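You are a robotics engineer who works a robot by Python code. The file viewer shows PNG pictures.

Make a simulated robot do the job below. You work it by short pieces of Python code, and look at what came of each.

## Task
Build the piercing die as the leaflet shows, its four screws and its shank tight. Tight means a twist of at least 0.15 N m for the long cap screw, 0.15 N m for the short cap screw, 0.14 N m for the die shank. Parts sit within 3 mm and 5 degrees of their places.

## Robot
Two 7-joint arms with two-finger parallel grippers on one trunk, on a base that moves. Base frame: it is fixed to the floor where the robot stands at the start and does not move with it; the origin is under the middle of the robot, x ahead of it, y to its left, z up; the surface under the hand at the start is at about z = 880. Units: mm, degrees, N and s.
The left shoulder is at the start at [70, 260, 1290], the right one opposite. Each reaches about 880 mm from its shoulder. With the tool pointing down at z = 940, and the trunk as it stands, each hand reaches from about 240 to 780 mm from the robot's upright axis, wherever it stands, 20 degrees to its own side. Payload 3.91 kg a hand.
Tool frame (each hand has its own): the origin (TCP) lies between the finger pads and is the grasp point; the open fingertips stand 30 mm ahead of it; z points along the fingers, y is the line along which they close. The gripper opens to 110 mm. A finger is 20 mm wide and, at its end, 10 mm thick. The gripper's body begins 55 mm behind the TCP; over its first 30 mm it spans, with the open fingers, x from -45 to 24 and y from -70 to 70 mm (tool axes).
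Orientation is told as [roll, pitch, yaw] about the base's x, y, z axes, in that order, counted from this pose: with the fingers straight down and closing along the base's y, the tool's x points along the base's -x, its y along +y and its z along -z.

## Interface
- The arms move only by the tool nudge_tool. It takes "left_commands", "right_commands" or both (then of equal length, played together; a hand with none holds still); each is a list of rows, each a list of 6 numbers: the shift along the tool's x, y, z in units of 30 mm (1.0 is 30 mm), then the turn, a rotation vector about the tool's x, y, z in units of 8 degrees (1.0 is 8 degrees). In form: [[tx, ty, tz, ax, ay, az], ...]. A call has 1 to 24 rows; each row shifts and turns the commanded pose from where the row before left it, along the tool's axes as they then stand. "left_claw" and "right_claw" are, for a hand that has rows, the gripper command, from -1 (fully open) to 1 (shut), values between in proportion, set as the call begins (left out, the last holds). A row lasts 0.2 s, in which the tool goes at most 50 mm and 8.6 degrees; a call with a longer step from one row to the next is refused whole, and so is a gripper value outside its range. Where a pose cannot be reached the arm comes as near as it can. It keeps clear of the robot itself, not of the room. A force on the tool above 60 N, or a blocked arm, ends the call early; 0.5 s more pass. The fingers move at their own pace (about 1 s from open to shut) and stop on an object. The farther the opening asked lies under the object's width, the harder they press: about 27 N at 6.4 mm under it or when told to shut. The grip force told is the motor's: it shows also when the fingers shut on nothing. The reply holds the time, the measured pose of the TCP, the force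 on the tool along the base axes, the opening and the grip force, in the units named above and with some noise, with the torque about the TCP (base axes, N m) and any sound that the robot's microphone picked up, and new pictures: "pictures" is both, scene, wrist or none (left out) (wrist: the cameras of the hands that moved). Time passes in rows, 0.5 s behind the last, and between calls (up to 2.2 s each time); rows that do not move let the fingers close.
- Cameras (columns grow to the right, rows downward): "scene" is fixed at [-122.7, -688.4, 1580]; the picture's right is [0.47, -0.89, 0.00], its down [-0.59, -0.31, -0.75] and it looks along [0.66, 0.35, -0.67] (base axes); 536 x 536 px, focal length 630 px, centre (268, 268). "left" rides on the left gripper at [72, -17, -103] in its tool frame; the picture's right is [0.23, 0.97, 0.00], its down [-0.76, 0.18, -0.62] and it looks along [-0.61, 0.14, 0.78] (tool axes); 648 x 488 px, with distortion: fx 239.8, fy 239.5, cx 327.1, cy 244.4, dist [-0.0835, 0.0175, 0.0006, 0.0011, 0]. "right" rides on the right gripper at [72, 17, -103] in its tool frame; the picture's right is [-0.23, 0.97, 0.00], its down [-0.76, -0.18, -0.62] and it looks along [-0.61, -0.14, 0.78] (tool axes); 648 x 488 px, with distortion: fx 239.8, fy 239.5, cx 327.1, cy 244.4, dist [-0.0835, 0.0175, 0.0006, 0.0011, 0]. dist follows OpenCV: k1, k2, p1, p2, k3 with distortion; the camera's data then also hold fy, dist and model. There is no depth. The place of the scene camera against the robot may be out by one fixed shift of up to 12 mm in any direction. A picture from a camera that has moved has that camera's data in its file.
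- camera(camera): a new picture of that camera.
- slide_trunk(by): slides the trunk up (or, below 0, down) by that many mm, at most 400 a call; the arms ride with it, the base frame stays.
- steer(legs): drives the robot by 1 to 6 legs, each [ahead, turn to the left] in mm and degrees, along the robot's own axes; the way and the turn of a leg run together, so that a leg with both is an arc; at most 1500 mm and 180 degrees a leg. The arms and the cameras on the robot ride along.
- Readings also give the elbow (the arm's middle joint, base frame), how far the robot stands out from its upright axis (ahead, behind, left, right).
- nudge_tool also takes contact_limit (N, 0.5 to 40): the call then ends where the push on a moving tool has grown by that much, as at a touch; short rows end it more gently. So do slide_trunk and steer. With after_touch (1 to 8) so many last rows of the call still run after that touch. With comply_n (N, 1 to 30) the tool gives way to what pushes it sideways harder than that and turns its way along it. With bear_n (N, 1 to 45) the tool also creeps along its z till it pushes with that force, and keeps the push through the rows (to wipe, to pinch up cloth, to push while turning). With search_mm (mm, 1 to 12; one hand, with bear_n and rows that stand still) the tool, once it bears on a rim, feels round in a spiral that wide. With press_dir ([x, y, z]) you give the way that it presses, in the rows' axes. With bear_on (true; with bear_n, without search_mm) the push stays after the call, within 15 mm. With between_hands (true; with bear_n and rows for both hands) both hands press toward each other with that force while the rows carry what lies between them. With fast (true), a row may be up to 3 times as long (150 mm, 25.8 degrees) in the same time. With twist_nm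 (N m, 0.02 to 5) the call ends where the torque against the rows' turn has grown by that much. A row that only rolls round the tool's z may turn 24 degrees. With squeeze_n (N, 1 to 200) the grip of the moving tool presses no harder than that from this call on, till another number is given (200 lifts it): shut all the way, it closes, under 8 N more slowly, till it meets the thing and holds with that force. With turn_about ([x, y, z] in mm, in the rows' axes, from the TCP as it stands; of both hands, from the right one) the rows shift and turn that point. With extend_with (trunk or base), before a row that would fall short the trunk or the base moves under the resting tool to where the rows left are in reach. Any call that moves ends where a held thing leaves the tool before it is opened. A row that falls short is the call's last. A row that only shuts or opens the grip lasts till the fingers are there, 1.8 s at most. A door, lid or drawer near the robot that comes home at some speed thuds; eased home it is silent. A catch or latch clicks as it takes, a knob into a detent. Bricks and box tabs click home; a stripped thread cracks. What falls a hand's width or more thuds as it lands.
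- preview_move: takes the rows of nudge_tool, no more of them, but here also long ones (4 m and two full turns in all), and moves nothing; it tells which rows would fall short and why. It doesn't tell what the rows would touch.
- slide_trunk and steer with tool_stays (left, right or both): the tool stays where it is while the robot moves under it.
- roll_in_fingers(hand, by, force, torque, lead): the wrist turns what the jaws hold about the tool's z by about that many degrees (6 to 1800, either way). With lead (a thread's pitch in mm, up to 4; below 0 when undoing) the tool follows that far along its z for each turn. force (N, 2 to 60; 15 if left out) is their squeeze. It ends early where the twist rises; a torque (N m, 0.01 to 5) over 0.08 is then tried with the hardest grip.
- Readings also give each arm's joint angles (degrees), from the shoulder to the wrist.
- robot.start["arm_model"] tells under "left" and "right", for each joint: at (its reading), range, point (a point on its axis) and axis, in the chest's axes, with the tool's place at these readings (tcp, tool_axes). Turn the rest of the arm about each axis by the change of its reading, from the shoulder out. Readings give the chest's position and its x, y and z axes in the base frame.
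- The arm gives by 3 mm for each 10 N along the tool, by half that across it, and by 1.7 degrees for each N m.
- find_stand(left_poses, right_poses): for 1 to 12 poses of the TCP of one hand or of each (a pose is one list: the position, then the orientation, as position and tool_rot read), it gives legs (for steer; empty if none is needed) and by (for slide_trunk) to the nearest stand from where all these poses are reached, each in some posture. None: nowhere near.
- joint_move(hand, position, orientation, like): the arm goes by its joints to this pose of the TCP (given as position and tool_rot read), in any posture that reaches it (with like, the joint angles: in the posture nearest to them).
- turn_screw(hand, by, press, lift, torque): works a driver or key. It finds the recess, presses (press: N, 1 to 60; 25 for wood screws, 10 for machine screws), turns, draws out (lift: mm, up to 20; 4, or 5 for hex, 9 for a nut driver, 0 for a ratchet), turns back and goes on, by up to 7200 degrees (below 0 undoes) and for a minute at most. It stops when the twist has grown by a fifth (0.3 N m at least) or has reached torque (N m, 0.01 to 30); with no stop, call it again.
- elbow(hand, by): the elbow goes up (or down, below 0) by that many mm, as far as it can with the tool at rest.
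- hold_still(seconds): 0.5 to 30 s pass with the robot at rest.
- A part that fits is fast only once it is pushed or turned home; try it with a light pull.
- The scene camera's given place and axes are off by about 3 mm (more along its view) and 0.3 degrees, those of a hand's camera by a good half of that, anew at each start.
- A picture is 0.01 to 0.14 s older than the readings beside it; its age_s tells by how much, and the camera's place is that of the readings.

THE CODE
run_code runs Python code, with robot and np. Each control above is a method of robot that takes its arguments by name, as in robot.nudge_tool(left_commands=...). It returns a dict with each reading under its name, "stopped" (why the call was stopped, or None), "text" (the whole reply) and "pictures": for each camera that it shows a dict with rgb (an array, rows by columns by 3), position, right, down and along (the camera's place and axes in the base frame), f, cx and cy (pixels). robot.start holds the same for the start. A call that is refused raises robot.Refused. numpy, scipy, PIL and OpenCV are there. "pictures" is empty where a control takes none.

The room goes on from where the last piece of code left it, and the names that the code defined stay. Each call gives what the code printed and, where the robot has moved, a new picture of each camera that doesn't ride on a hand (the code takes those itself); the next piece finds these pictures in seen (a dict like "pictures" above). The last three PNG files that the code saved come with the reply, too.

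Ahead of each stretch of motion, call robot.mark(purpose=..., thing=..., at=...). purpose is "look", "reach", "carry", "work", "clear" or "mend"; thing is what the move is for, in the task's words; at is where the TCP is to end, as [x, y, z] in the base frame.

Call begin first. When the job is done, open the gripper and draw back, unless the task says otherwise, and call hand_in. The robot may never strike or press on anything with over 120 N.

Request:
begin()

```text
The code runs in /workdir/runs/start0.
time_s: 0.0
left_position: [531.6, 57.7, 1206.5]
left_tool_rot: [-0.1, 0.0, 0.1]
left_wrist_force: [0.4, 0.5, 0.8]
left_wrist_torque: [0.0, -0.01, -0.02]
left_finger_gap: 110.0
left_finger_force: 0.0
left_joint angles: [119.4, 5.5, -102.5, 84.4, -83.7, 30.0, 167.3]
left_elbow: [404.0, 265.3, 1470.1]
right_position: [453.5, -440.9, 1212.4]
right_tool_rot: [0.1, 0.1, 0.1]
right_wrist_force: [0.3, -0.5, 0.0]
right_wrist_torque: [0.04, 0.03, 0.03]
right_finger_gap: 109.9
right_finger_force: 0.1
right_joint angles: [-25.6, 136.9, 22.8, 109.4, -63.3, 34.6, 138.1]
right_elbow: [218.2, -510.5, 1532.5]
trunk travel left (down, up): [-800.0, 140.0]
robot x, y, heading: [-1.2, -0.6, -0.2]
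stands out: [580.0, 284.0, 333.0, 593.0]
chest position: [0.9, -0.1, 1290.1]
chest axes: [[1.0, 0.0, -0.0002], [0.0, 1.0, 0.0002], [0.0002, -0.0002, 1.0]]
at 0 s; pictures: scene
```

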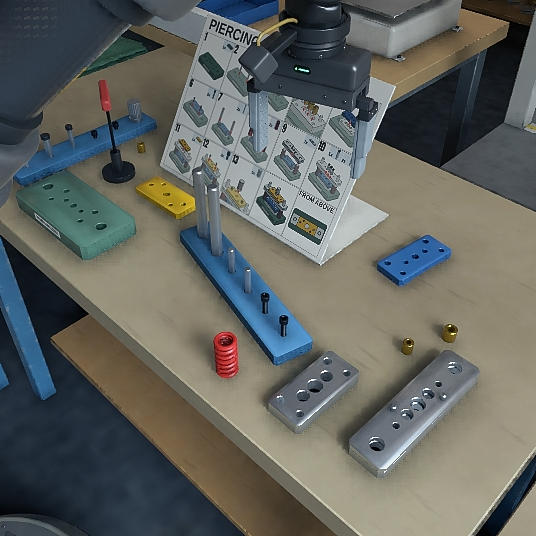

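```python
import PIL.Image as I
print(robot.start.keys())
print(robot.start['arm_model'])
P={}
for c in ['scene','left','right']:
    r=robot.camera(camera=c)
    p=r['pictures'][c]; P[c]=p
    print({k:v for k,v in p.items() if k!='rgb'})
    im=I.fromarray(p['rgb']); im=im.resize((im.width*2,im.height*2),I.LANCZOS); im.save(c+'.png')
print(r['text'])
```

```text
dict_keys(['stopped', 'text', 'time_s', 'left_position', 'left_tool_rot', 'left_wrist_force', 'left_wrist_torque', 'left_finger_gap', 'left_finger_force', 'left_joint angles', 'left_elbow', 'right_position', 'right_tool_rot', 'right_wrist_force', 'right_wrist_torque', 'right_finger_gap', 'right_finger_force', 'right_joint angles', 'right_elbow', 'trunk travel left (down, up)', 'robot x, y, heading', 'stands out', 'chest position', 'chest axes', 'pictures', 'arm_model'])
{'left': {'at': [119.41, 5.54, -102.53, 84.41, -83.65, 30.03, 167.31], 'range': [[-66.0, 170.0], [-23.0, 147.0], [-147.0, 147.0], [2.0, 144.0], [-84.0, 84.0], [-115.0, 115.0], [-172.0, 172.0]], 'point': [[69.8, 188.0, 0.1], [69.8, 260.4, 0.0], [168.2, 271.4, 55.5], [403.7, 266.8, 180.6], [493.0, 50.5, 174.3], [530.9, 58.9, 107.1], [530.9, 58.8, 52.1]], 'axis': [[0.0, -1.0, 0.0002], [-0.4912, 0.0002, 0.871], [-0.867, -0.0967, -0.4889], [0.4613, 0.2158, -0.8606], [-0.8445, -0.1908, -0.5004], [-0.2195, 0.9756, -0.0015], [-0.0004, 0.0015, 1.0]], 'slides': [False, False, False, False, False, False, False], 'tcp': [531.0, 58.6, -82.9], 'tool_axes': [[-1.0, 0.0001, -0.0004], [0.0001, 1.0, -0.0015], [0.0004, -0.0015, -1.0]]}, 'right': {'at': [-25.57, 136.9, 22.8, 109.44, -63.33, 34.64, 138.07], 'range': [[-66.0, 170.0], [-23.0, 147.0], [-147.0, 147.0], [2.0, 144.0], [-84.0, 84.0], [-115.0, 115.0], [-172.0, 172.0]], 'point': [[69.8, -187.6, 0.1], [69.8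, -259.9, 0.1], [105.5, -337.5, 74.9], [218.3, -509.7, 244.5], [420.0, -412.0, 176.5], [452.7, -441.5, 112.7], [452.8, -441.5, 57.7]], 'axis': [[0.0, -1.0, 0.0002], [-0.9022, 0.0001, 0.4314], [0.315, -0.6832, 0.6588], [-0.0778, 0.6733, 0.7353], [0.6118, -0.5501, 0.5684], [0.6684, 0.7438, 0.0002], [0.0002, 0.0001, -1.0]], 'slides': [False, False, False, False, False, False, False], 'tcp': [452.8, -441.5, -77.3], 'tool_axes': [[-1.0, 0.0002, -0.0002], [0.0002, 1.0, 0.0001], [0.0002, 0.0001, -1.0]]}}
{'position': array([-122.7, -688.4, 1580. ]), 'right': array([ 0.465 , -0.8853,  0.    ]), 'down': array([-0.5902, -0.31  , -0.7454]), 'along': array([ 0.6599,  0.3466, -0.6667]), 'f': 629.7, 'cx': 268.0, 'cy': 268.0, 'age_s': 0.095}
{'position': array([ 458.9,   42. , 1309.3]), 'right': array([-2.269e-01,  9.740e-01, -6.000e-04]), 'down': array([0.7613, 0.1777, 0.6235]), 'along': array([ 0.6074,  0.1409, -0.7818]), 'f': 239.8, 'cx': 327.1, 'cy': 244.4, 'fy': 239.5, 'dist': array([-0.0835,  0.0175,  0.0006,  0.0011,  0.    ]), 'model': 'radial', 'age_s': 0.025}
{'position': array([ 378.8, -426.1, 1314.8]), 'right': array([2.273e-01, 9.738e-01, 1.000e-04]), 'down': array([ 0.7619, -0.1779,  0.6227]), 'along': array([ 0.6065, -0.1415, -0.7824]), 'f': 239.8, 'cx': 327.1, 'cy': 244.4, 'fy': 239.5, 'dist': array([-0.0835,  0.0175,  0.0006,  0.0011,  0.    ]), 'model': 'radial', 'age_s': 0.033}
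taken
at 0 s; pictures: scene.png, left.png, right.png
```

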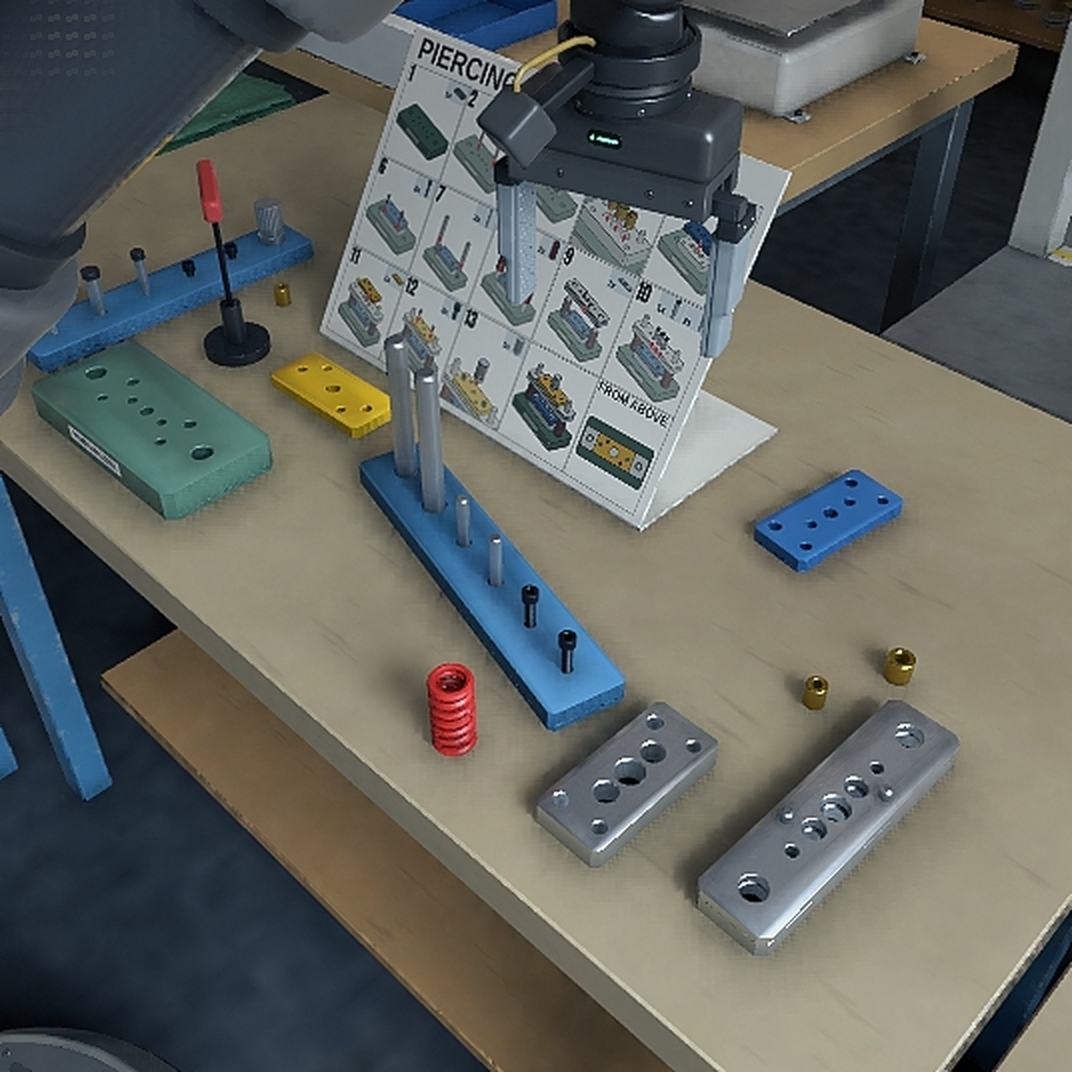

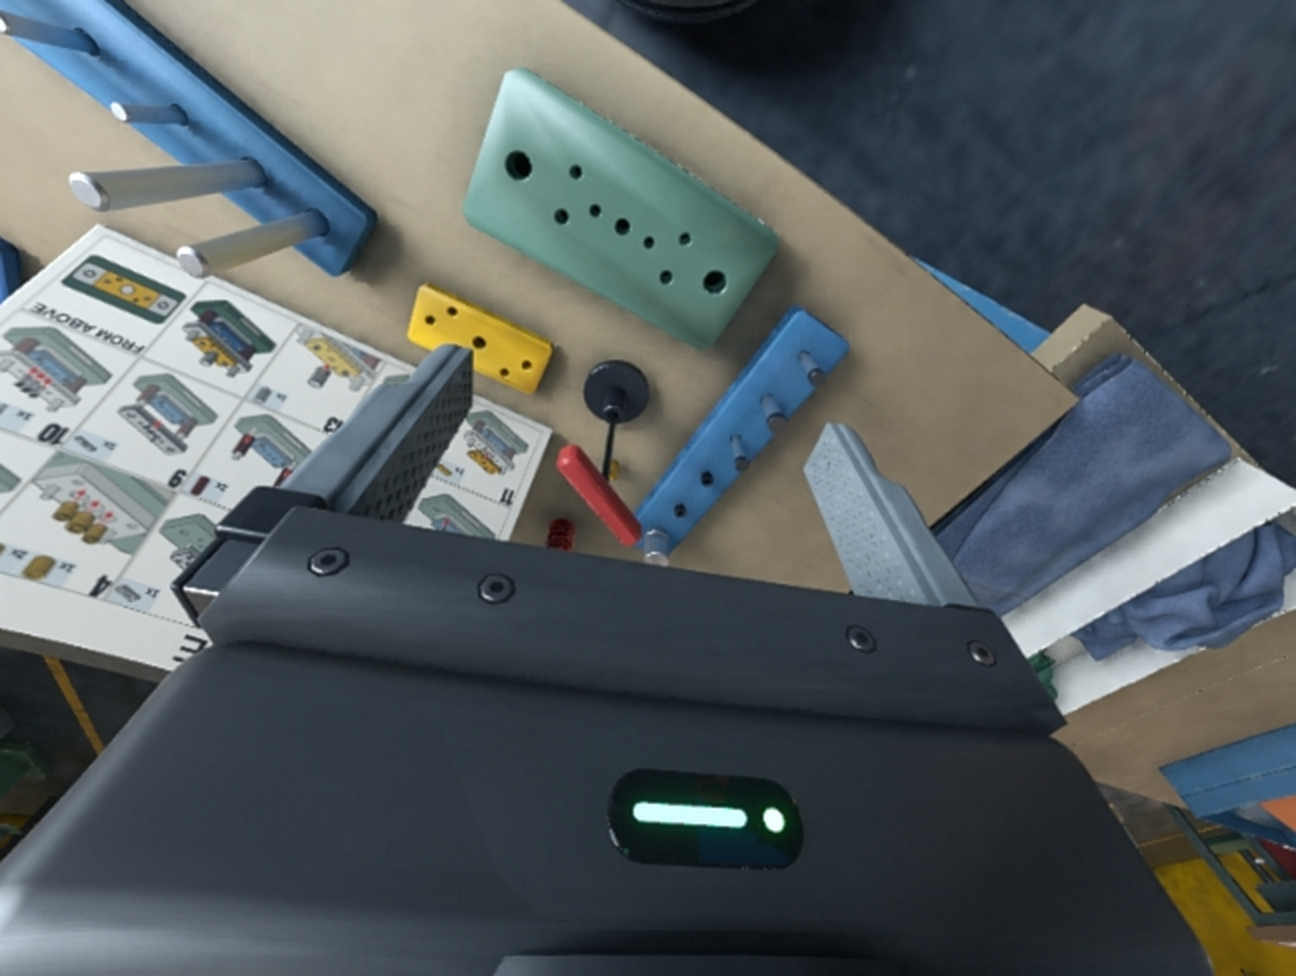

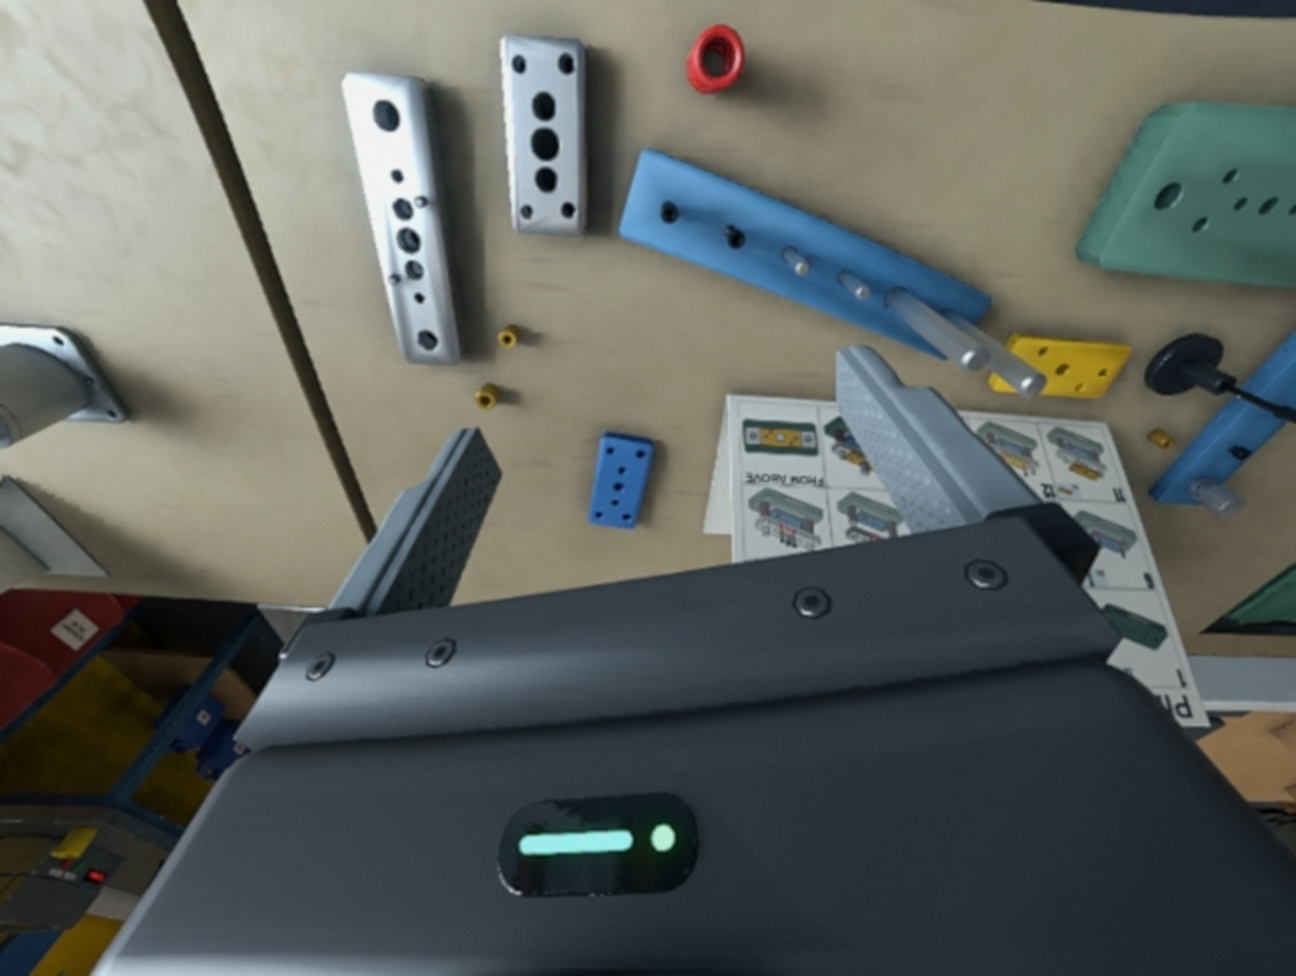

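```python
import cv2, numpy as np, PIL.Image as I
from scipy.spatial.transform import Rotation as Rot
np.set_printoptions(precision=2,suppress=True,linewidth=160)
def grab(c,n=1):
    ims=[]
    for i in range(n):
        p=robot.camera(camera=c)['pictures'][c]; ims.append(p['rgb'].astype(np.float32))
    p=dict(p); p['rgb']=np.clip(np.mean(ims,0)+.5,0,255).astype(np.uint8); p['name']=c
    return p
def camR(p):
    R=np.array([p['right'],p['down'],p['along']],float)
    u,s,vt=np.linalg.svd(R); return u@vt
def proj(p,X):
    X=np.asarray(X,float); sh=X.shape[:-1]
    c=(X.reshape(-1,3)-p['position'])@camR(p).T
    x=c[:,0]/c[:,2]; y=c[:,1]/c[:,2]
    if 'dist' in p:
        k1,k2,p1,p2,k3=p['dist']; r2=x*x+y*y; f=1+k1*r2+k2*r2*r2+k3*r2**3
        x,y=x*f+2*p1*x*y+p2*(r2+2*x*x), y*f+p1*(r2+2*y*y)+2*p2*x*y
    u=x*p['f']+p['cx']; v=y*p.get('fy',p['f'])+p['cy']
    u[c[:,2]<=0]=-1e4
    return np.stack([u,v],-1).reshape(sh+(2,))
def ray(p,uv):
    x=(uv[0]-p['cx'])/p['f']; y=(uv[1]-p['cy'])/p.get('fy',p['f'])
    if 'dist' in p:
        k1,k2,p1,p2,k3=p['dist']; x0,y0=x,y
        for i in range(40):
            r2=x*x+y*y; f=1+k1*r2+k2*r2*r2+k3*r2**3
            x,y=(x0-2*p1*x*y-p2*(r2+2*x*x))/f,(y0-p1*(r2+2*y*y)-2*p2*x*y)/f
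    d=camR(p).T@np.array([x,y,1.]); return d/np.linalg.norm(d)
def onz(p,uv,z):
    d=ray(p,uv); return p['position']+d*(z-p['position'][2])/d[2]
def tri(*obs):
    A=np.zeros((3,3));b=np.zeros(3)
    for p,uv in obs:
        d=ray(p,uv);M=np.eye(3)-np.outer(d,d);A+=M;b+=M@p['position']
    X=np.linalg.solve(A,b)
    return X,[round(float(np.linalg.norm(np.cross(X-p['position'],ray(p,uv)))),2) for p,uv in obs]
def plane_view(p,o,ex,ey,w,h,s):
    # o: top-left point ; ex right, ey down ; w,h mm ; s px/mm
    a,b=np.meshgrid(np.arange(int(w*s))/s,np.arange(int(h*s))/s)
    X=np.asarray(o,float)+a[...,None]*np.asarray(ex)+b[...,None]*np.asarray(ey)
    uv=proj(p,X).astype(np.float32)
    return cv2.remap(p['rgb'],uv[...,0],uv[...,1],cv2.INTER_CUBIC)
def top(p,x0,x1,y0,y1,z,s=2,grid=50,fn=None):
    # up = +x, left=+y
    im=plane_view(p,[x1,y1,z],[0,-1,0],[-1,0,0],y1-y0,x1-x0,s).copy()
    if grid:
        ov=im.copy()
        for x in np.arange(np.ceil(x0/grid)*grid,x1,grid):
            r=int(round((x1-x)*s)); cv2.line(ov,(0,r),(im.shape[1],r),(255,255,0),1)
        for y in np.arange(np.ceil(y0/grid)*grid,y1,grid):
            c=int(round((y1-y)*s)); cv2.line(ov,(c,0),(c,im.shape[0]),(255,255,0),1)
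        im=cv2.addWeighted(im,.75,ov,.25,0)
        for x in np.arange(np.ceil(x0/grid)*grid,x1,grid):
            cv2.putText(im,'%g'%x,(0,int((x1-x)*s)),0,.4,(255,255,0),1)
        for y in np.arange(np.ceil(y0/grid)*grid,y1,grid):
            cv2.putText(im,'%g'%y,(int((y1-y)*s),10),0,.4,(255,255,0),1)
    if fn: I.fromarray(im).save(fn)
    return im
def crop(p,u0,v0,u1,v1,s=4,fn=None,ticks=10):
    im=cv2.resize(p['rgb'][v0:v1,u0:u1],None,fx=s,fy=s,interpolation=cv2.INTER_CUBIC)
    if ticks:
        for u in range((u0//ticks+1)*ticks,u1,ticks):
            c=int((u-u0+.5)*s); cv2.line(im,(c,0),(c,6),(255,255,0),1)
            if u%(2*ticks)==0: cv2.putText(im,str(u),(c-12,18),0,.4,(255,255,0),1)
        for v in range((v0//ticks+1)*ticks,v1,ticks):
            c=int((v-v0+.5)*s); cv2.line(im,(0,c),(6,c),(255,255,0),1)
            if v%(2*ticks)==0: cv2.putText(im,str(v),(8,c+4),0,.4,(255,255,0),1)
    if fn: I.fromarray(im).save(fn)
    return im
S0=grab('scene',8);L0=grab('left',8);R0=grab('right',8)
top(S0,200,800,-700,400,880,1.2,fn='a.png')
top(L0,200,800,-700,400,880,1.2,fn='b.png')
top(R0,200,800,-700,400,880,1.2,fn='c.png')
```

```text
at 0 s; pictures: a.png, b.png, c.png
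```

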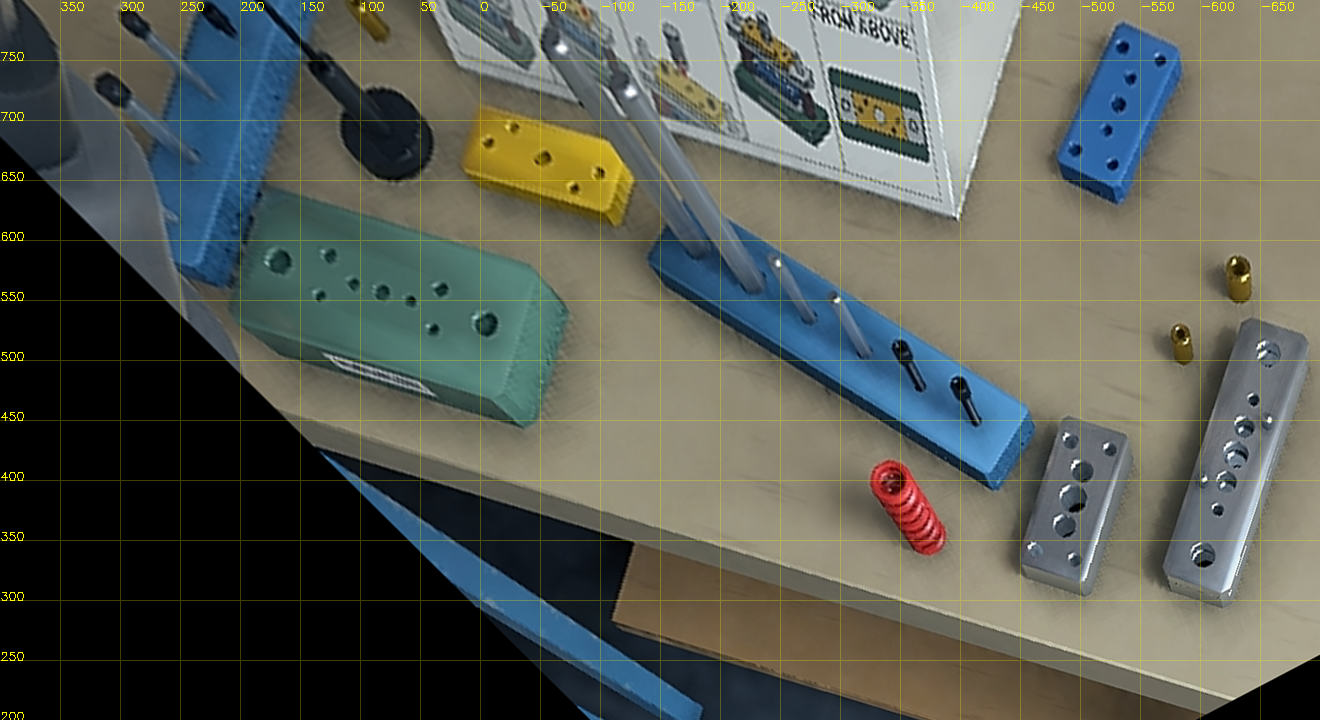

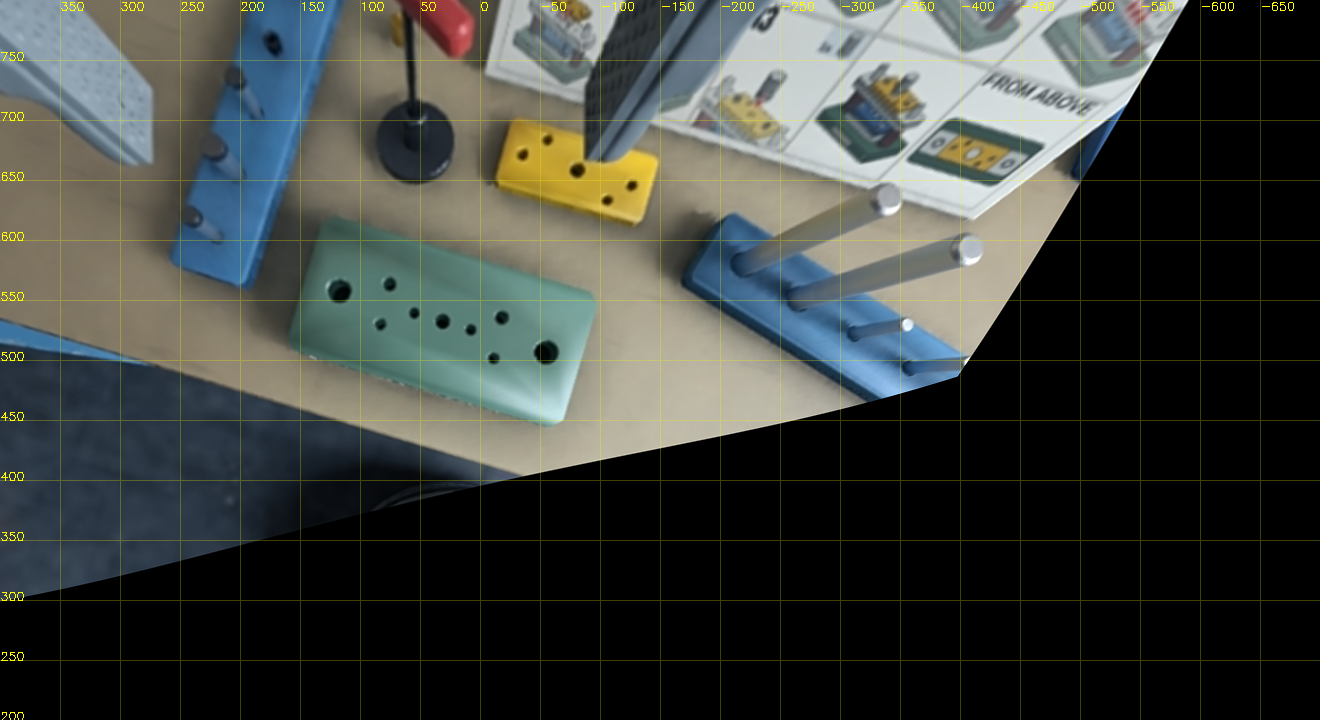

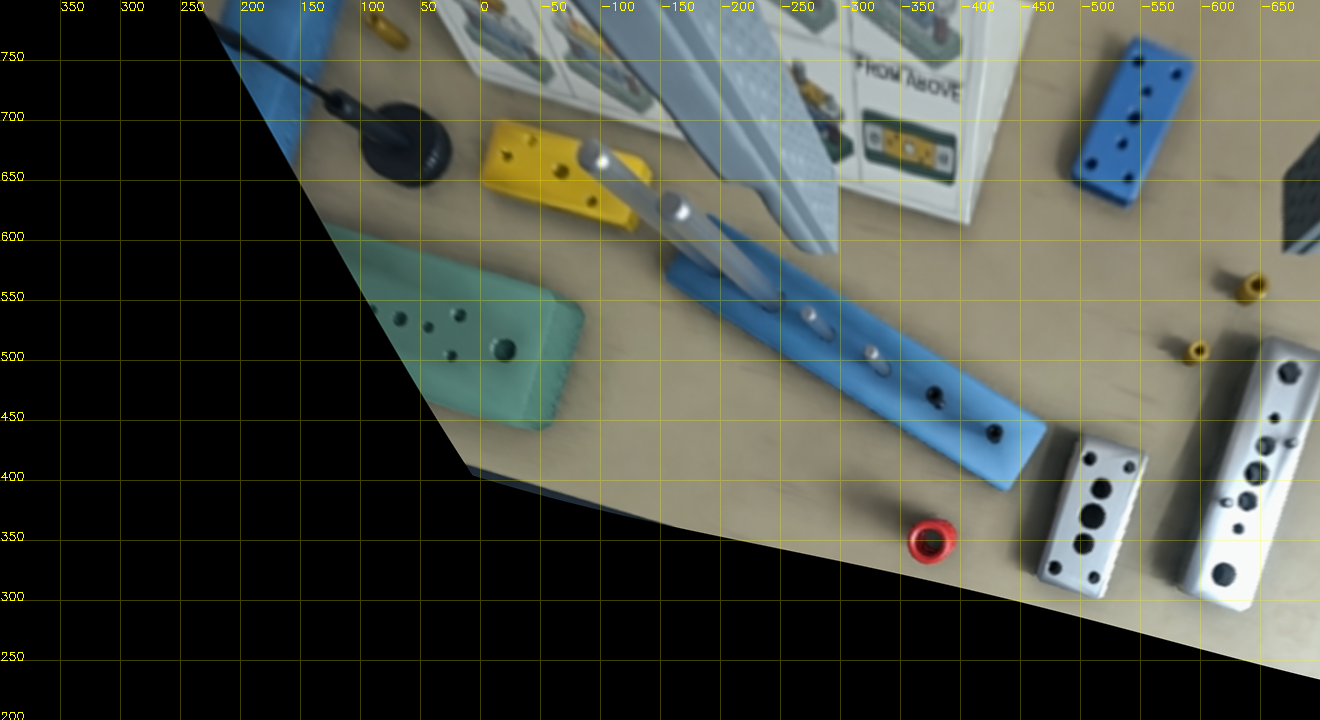

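```python
# leaflet corners
BL,e=tri((L0,(551/2,429/2)),(R0,(1106/2,421/2)));print(BL,e, onz(S0,(320/2,330/2),880))
BR,e=tri((L0,(100/2,225/2)),(R0,(727/2,395/2)));print(BR,e, onz(S0,(640/2,528/2),880))
TL,e=tri((S0,(414/2,27/2)),(R0,(1207/2,728/2)));print(TL,e)
crop(S0,150,0,410,280,4,'a.png')
crop(L0,0,100,300,350,4,'b.png')
crop(R0,340,180,620,380,4,'c.png')
```

```text
[731.98  -2.92 887.17] [1.88, 1.88] [746.83  17.26 880.  ]
[ 615.87 -406.18  881.59] [1.74, 1.74] [ 619.72 -397.1   880.  ]
[ 963.68   19.44 1116.73] [2.24, 2.24]
at 0 s; pictures: a.png, b.png, c.png
```

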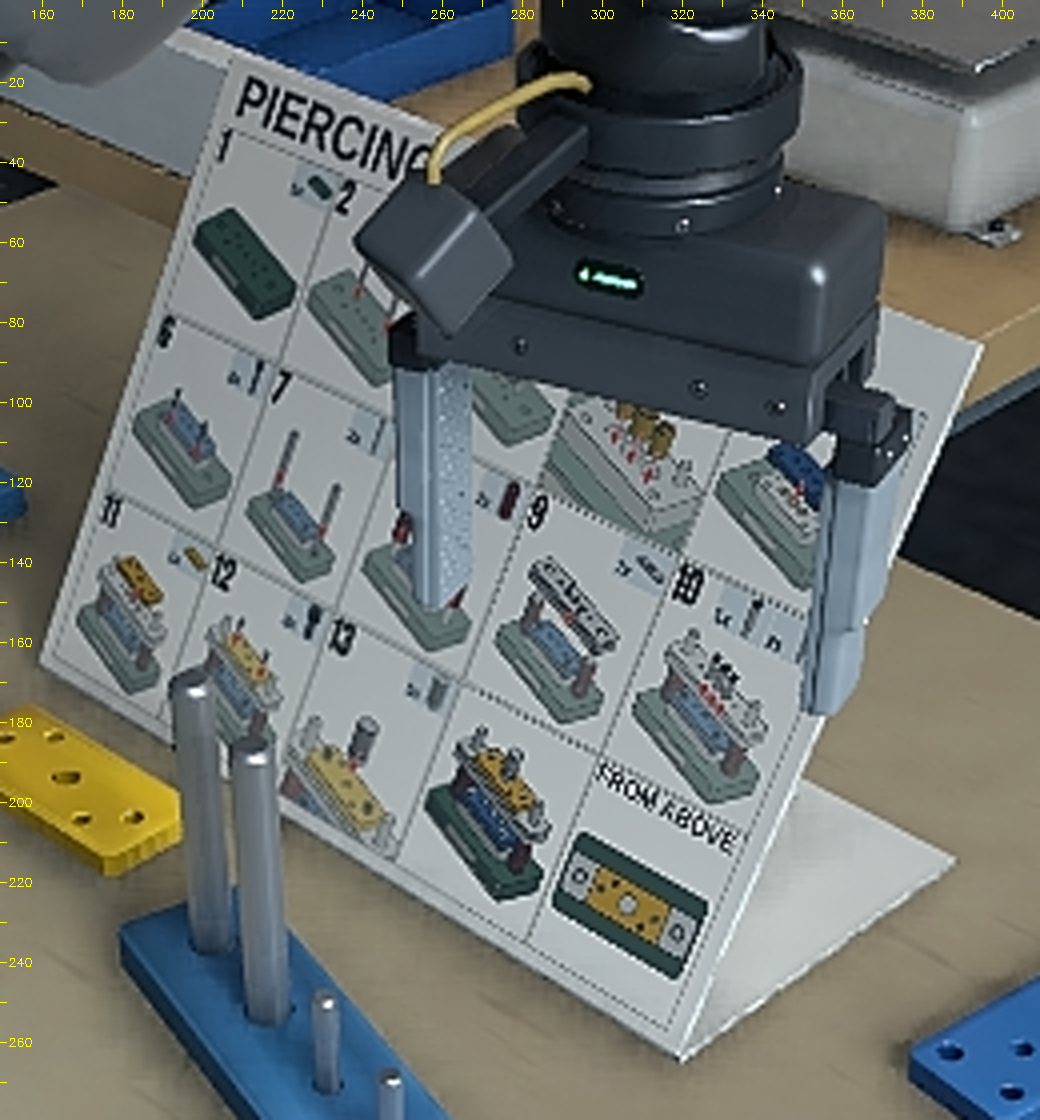

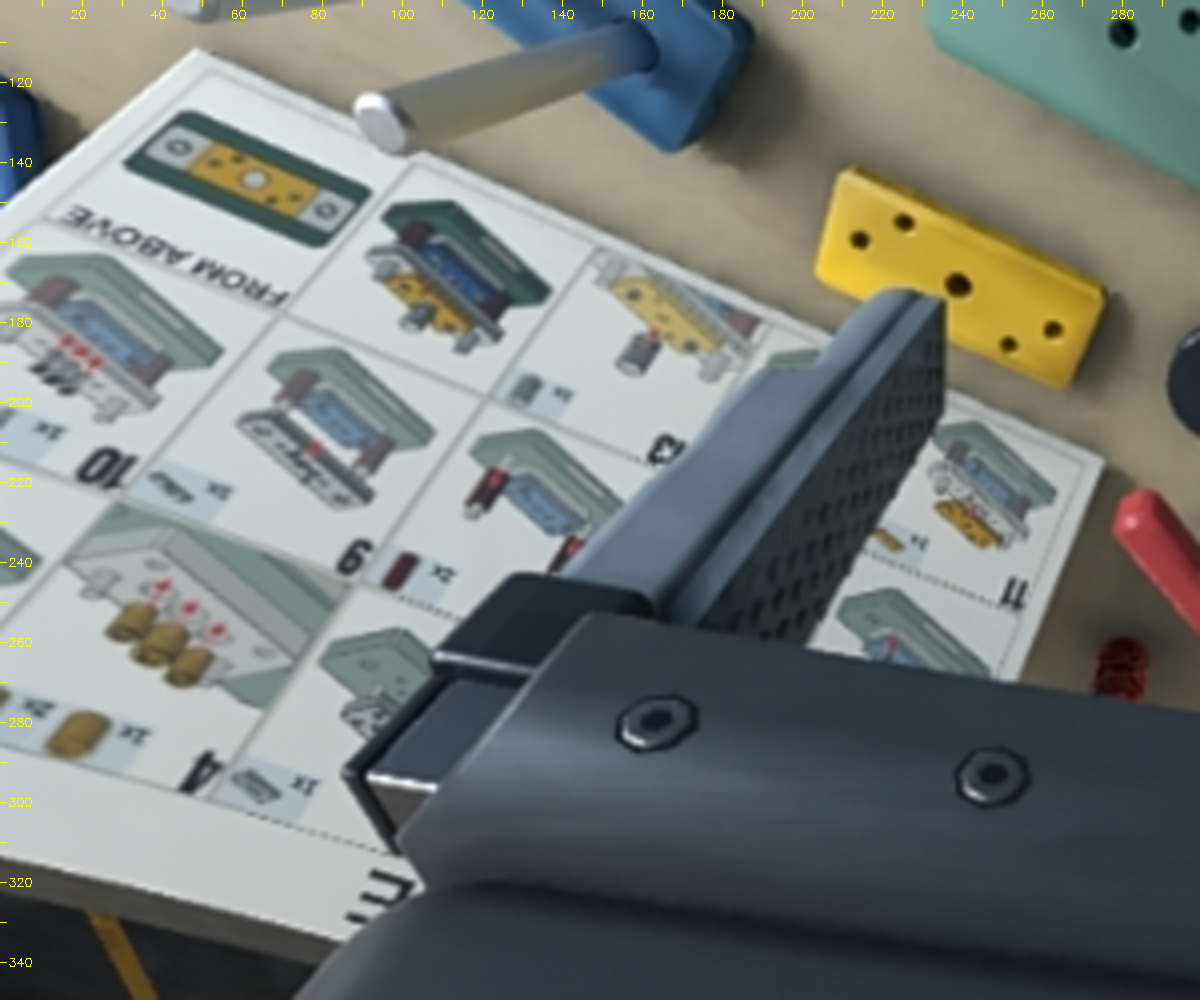

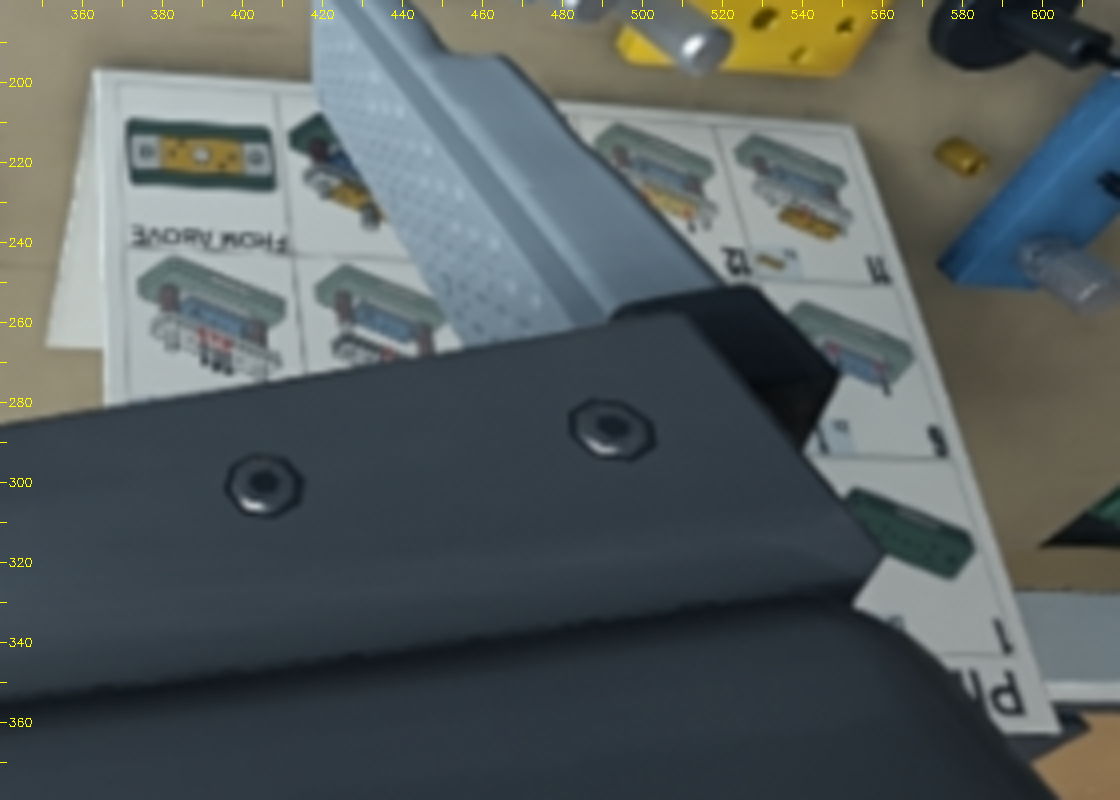

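```python
rs=[robot.camera(camera='left') for i in range(6)]
print(rs[0].keys())
for r in rs: print(r['pictures']['left']['position'],r['pictures']['left']['along']*1000,r['pictures']['left']['right']*1000)
print([m for m in dir(robot) if not m.startswith('_')])
ex=BR-BL; ex[2]=0; ex/=np.linalg.norm(ex); back=np.array([-ex[1],ex[0],0]); print(ex,back)
d=ray(R0,(604.5,362.5)); t=((BL-R0['position'])@ex)/(d@ex); X=R0['position']+t*d; print(X, (X-BL)@back, X[2]-882)
d=ray(S0,(207,13.5)); t=((BL+[8,12,0]-S0['position'])@ex)/(d@ex); X=S0['position']+t*d; print(X, (X-BL-[8,12,0])@back, X[2]-882)
d=ray(S0,(395,86)); t=((BR+[4,10,0]-S0['position'])@ex)/(d@ex); X=S0['position']+t*d; print(X, (X-BR-[4,10,0])@back, X[2]-882)
```

```text
dict_keys(['stopped', 'text', 'taken', 'pictures'])
[ 458.9   42.  1309.3] [ 607.4  140.9 -781.8] [-226.9  974.    -0.6]
[ 458.9   42.  1309.3] [ 607.4  140.9 -781.8] [-226.9  974.    -0.6]
[ 458.9   42.  1309.3] [ 607.4  140.9 -781.8] [-226.9  974.    -0.6]
[ 458.9   42.  1309.3] [ 607.4  140.9 -781.8] [-226.9  974.    -0.6]
[ 458.9   42.  1309.3] [ 607.4  140.9 -781.8] [-226.9  974.    -0.6]
[ 458.9   42.  1309.3] [ 607.4  140.9 -781.8] [-226.9  974.    -0.6]
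['Refused', 'start']
[-0.28 -0.96  0.  ] [ 0.96 -0.28  0.  ]
[ 877.37  -44.78 1145.33] 151.2929913615767 263.3268939709685
[ 882.06  -31.83 1149.77] 147.85029895427263 267.7675130626019
[ 770.26 -439.48 1144.05] 156.4998784885346 262.04845211931047
at 0 s; pictures: none, as the robot has not moved
```

```python
crop(S0,0,60,200,260,6,'a.png')
crop(L0,220,20,450,300,5,'b.png')
crop(R0,160,0,540,280,3,'c.png')
print('spring2',onz(L0,(280,268),915),onz(L0,(280,261),885))
print('shank',tri((L0,(328,272)),(S0,(134.5,110))), tri((L0,(328,272)),(R0,(609,248))))
print('bush3',tri((L0,(307,235)),(R0,(580,218.5))))
print('key',tri((L0,(284,226)),(S0,(105.5,107))),tri((L0,(316,269)),(S0,(102.5,82))))
D=[0,0,-16]
Lp=[[850,10,930]+D,[830,135,920]+D,[770,85,915]+D,[600,215,930]+D,[530,35,1100]+D,[530,35,930]+D,[670,-75,915]+D]
Rp=[[400,-630,915]+D,[550,-635,915]+D,[700,-540,915]+D,[350,-375,930]+D,[530,35,1100]+D,[530,35,930]+D]
print(robot.find_stand(left_poses=Lp,right_poses=Rp)['text'])
print(robot.find_stand(left_poses=Lp)['text'])
print(robot.find_stand(right_poses=Rp)['text'])
```

```text
spring2 [857.3   23.58 915.  ] [864.11  19.71 885.  ]
shank (array([821.67, 127.61, 940.11]), [1.26, 1.26]) (array([835.85, 131.3 , 925.5 ]), [1.11, 1.11])
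bush3 (array([768.53,  69.48, 887.7 ]), [1.86, 1.86])
key (array([ 635.11,   27.94, 1059.15]), [1.35, 1.35]) (array([ 692.92,   80.26, 1068.32]), [0.19, 0.19])
legs: [[0.0, 33.7], [270.4, 0.0], [0.0, -48.7]]
by: -300.0
legs: [[0.0, -45.0], [106.1, 0.0], [0.0, 15.0]]
by: -100.0
legs: [[0.0, -26.6], [167.7, 0.0], [0.0, 41.6]]
by: 100.0
at 0 s; pictures: scene, a.png, b.png, c.png
```

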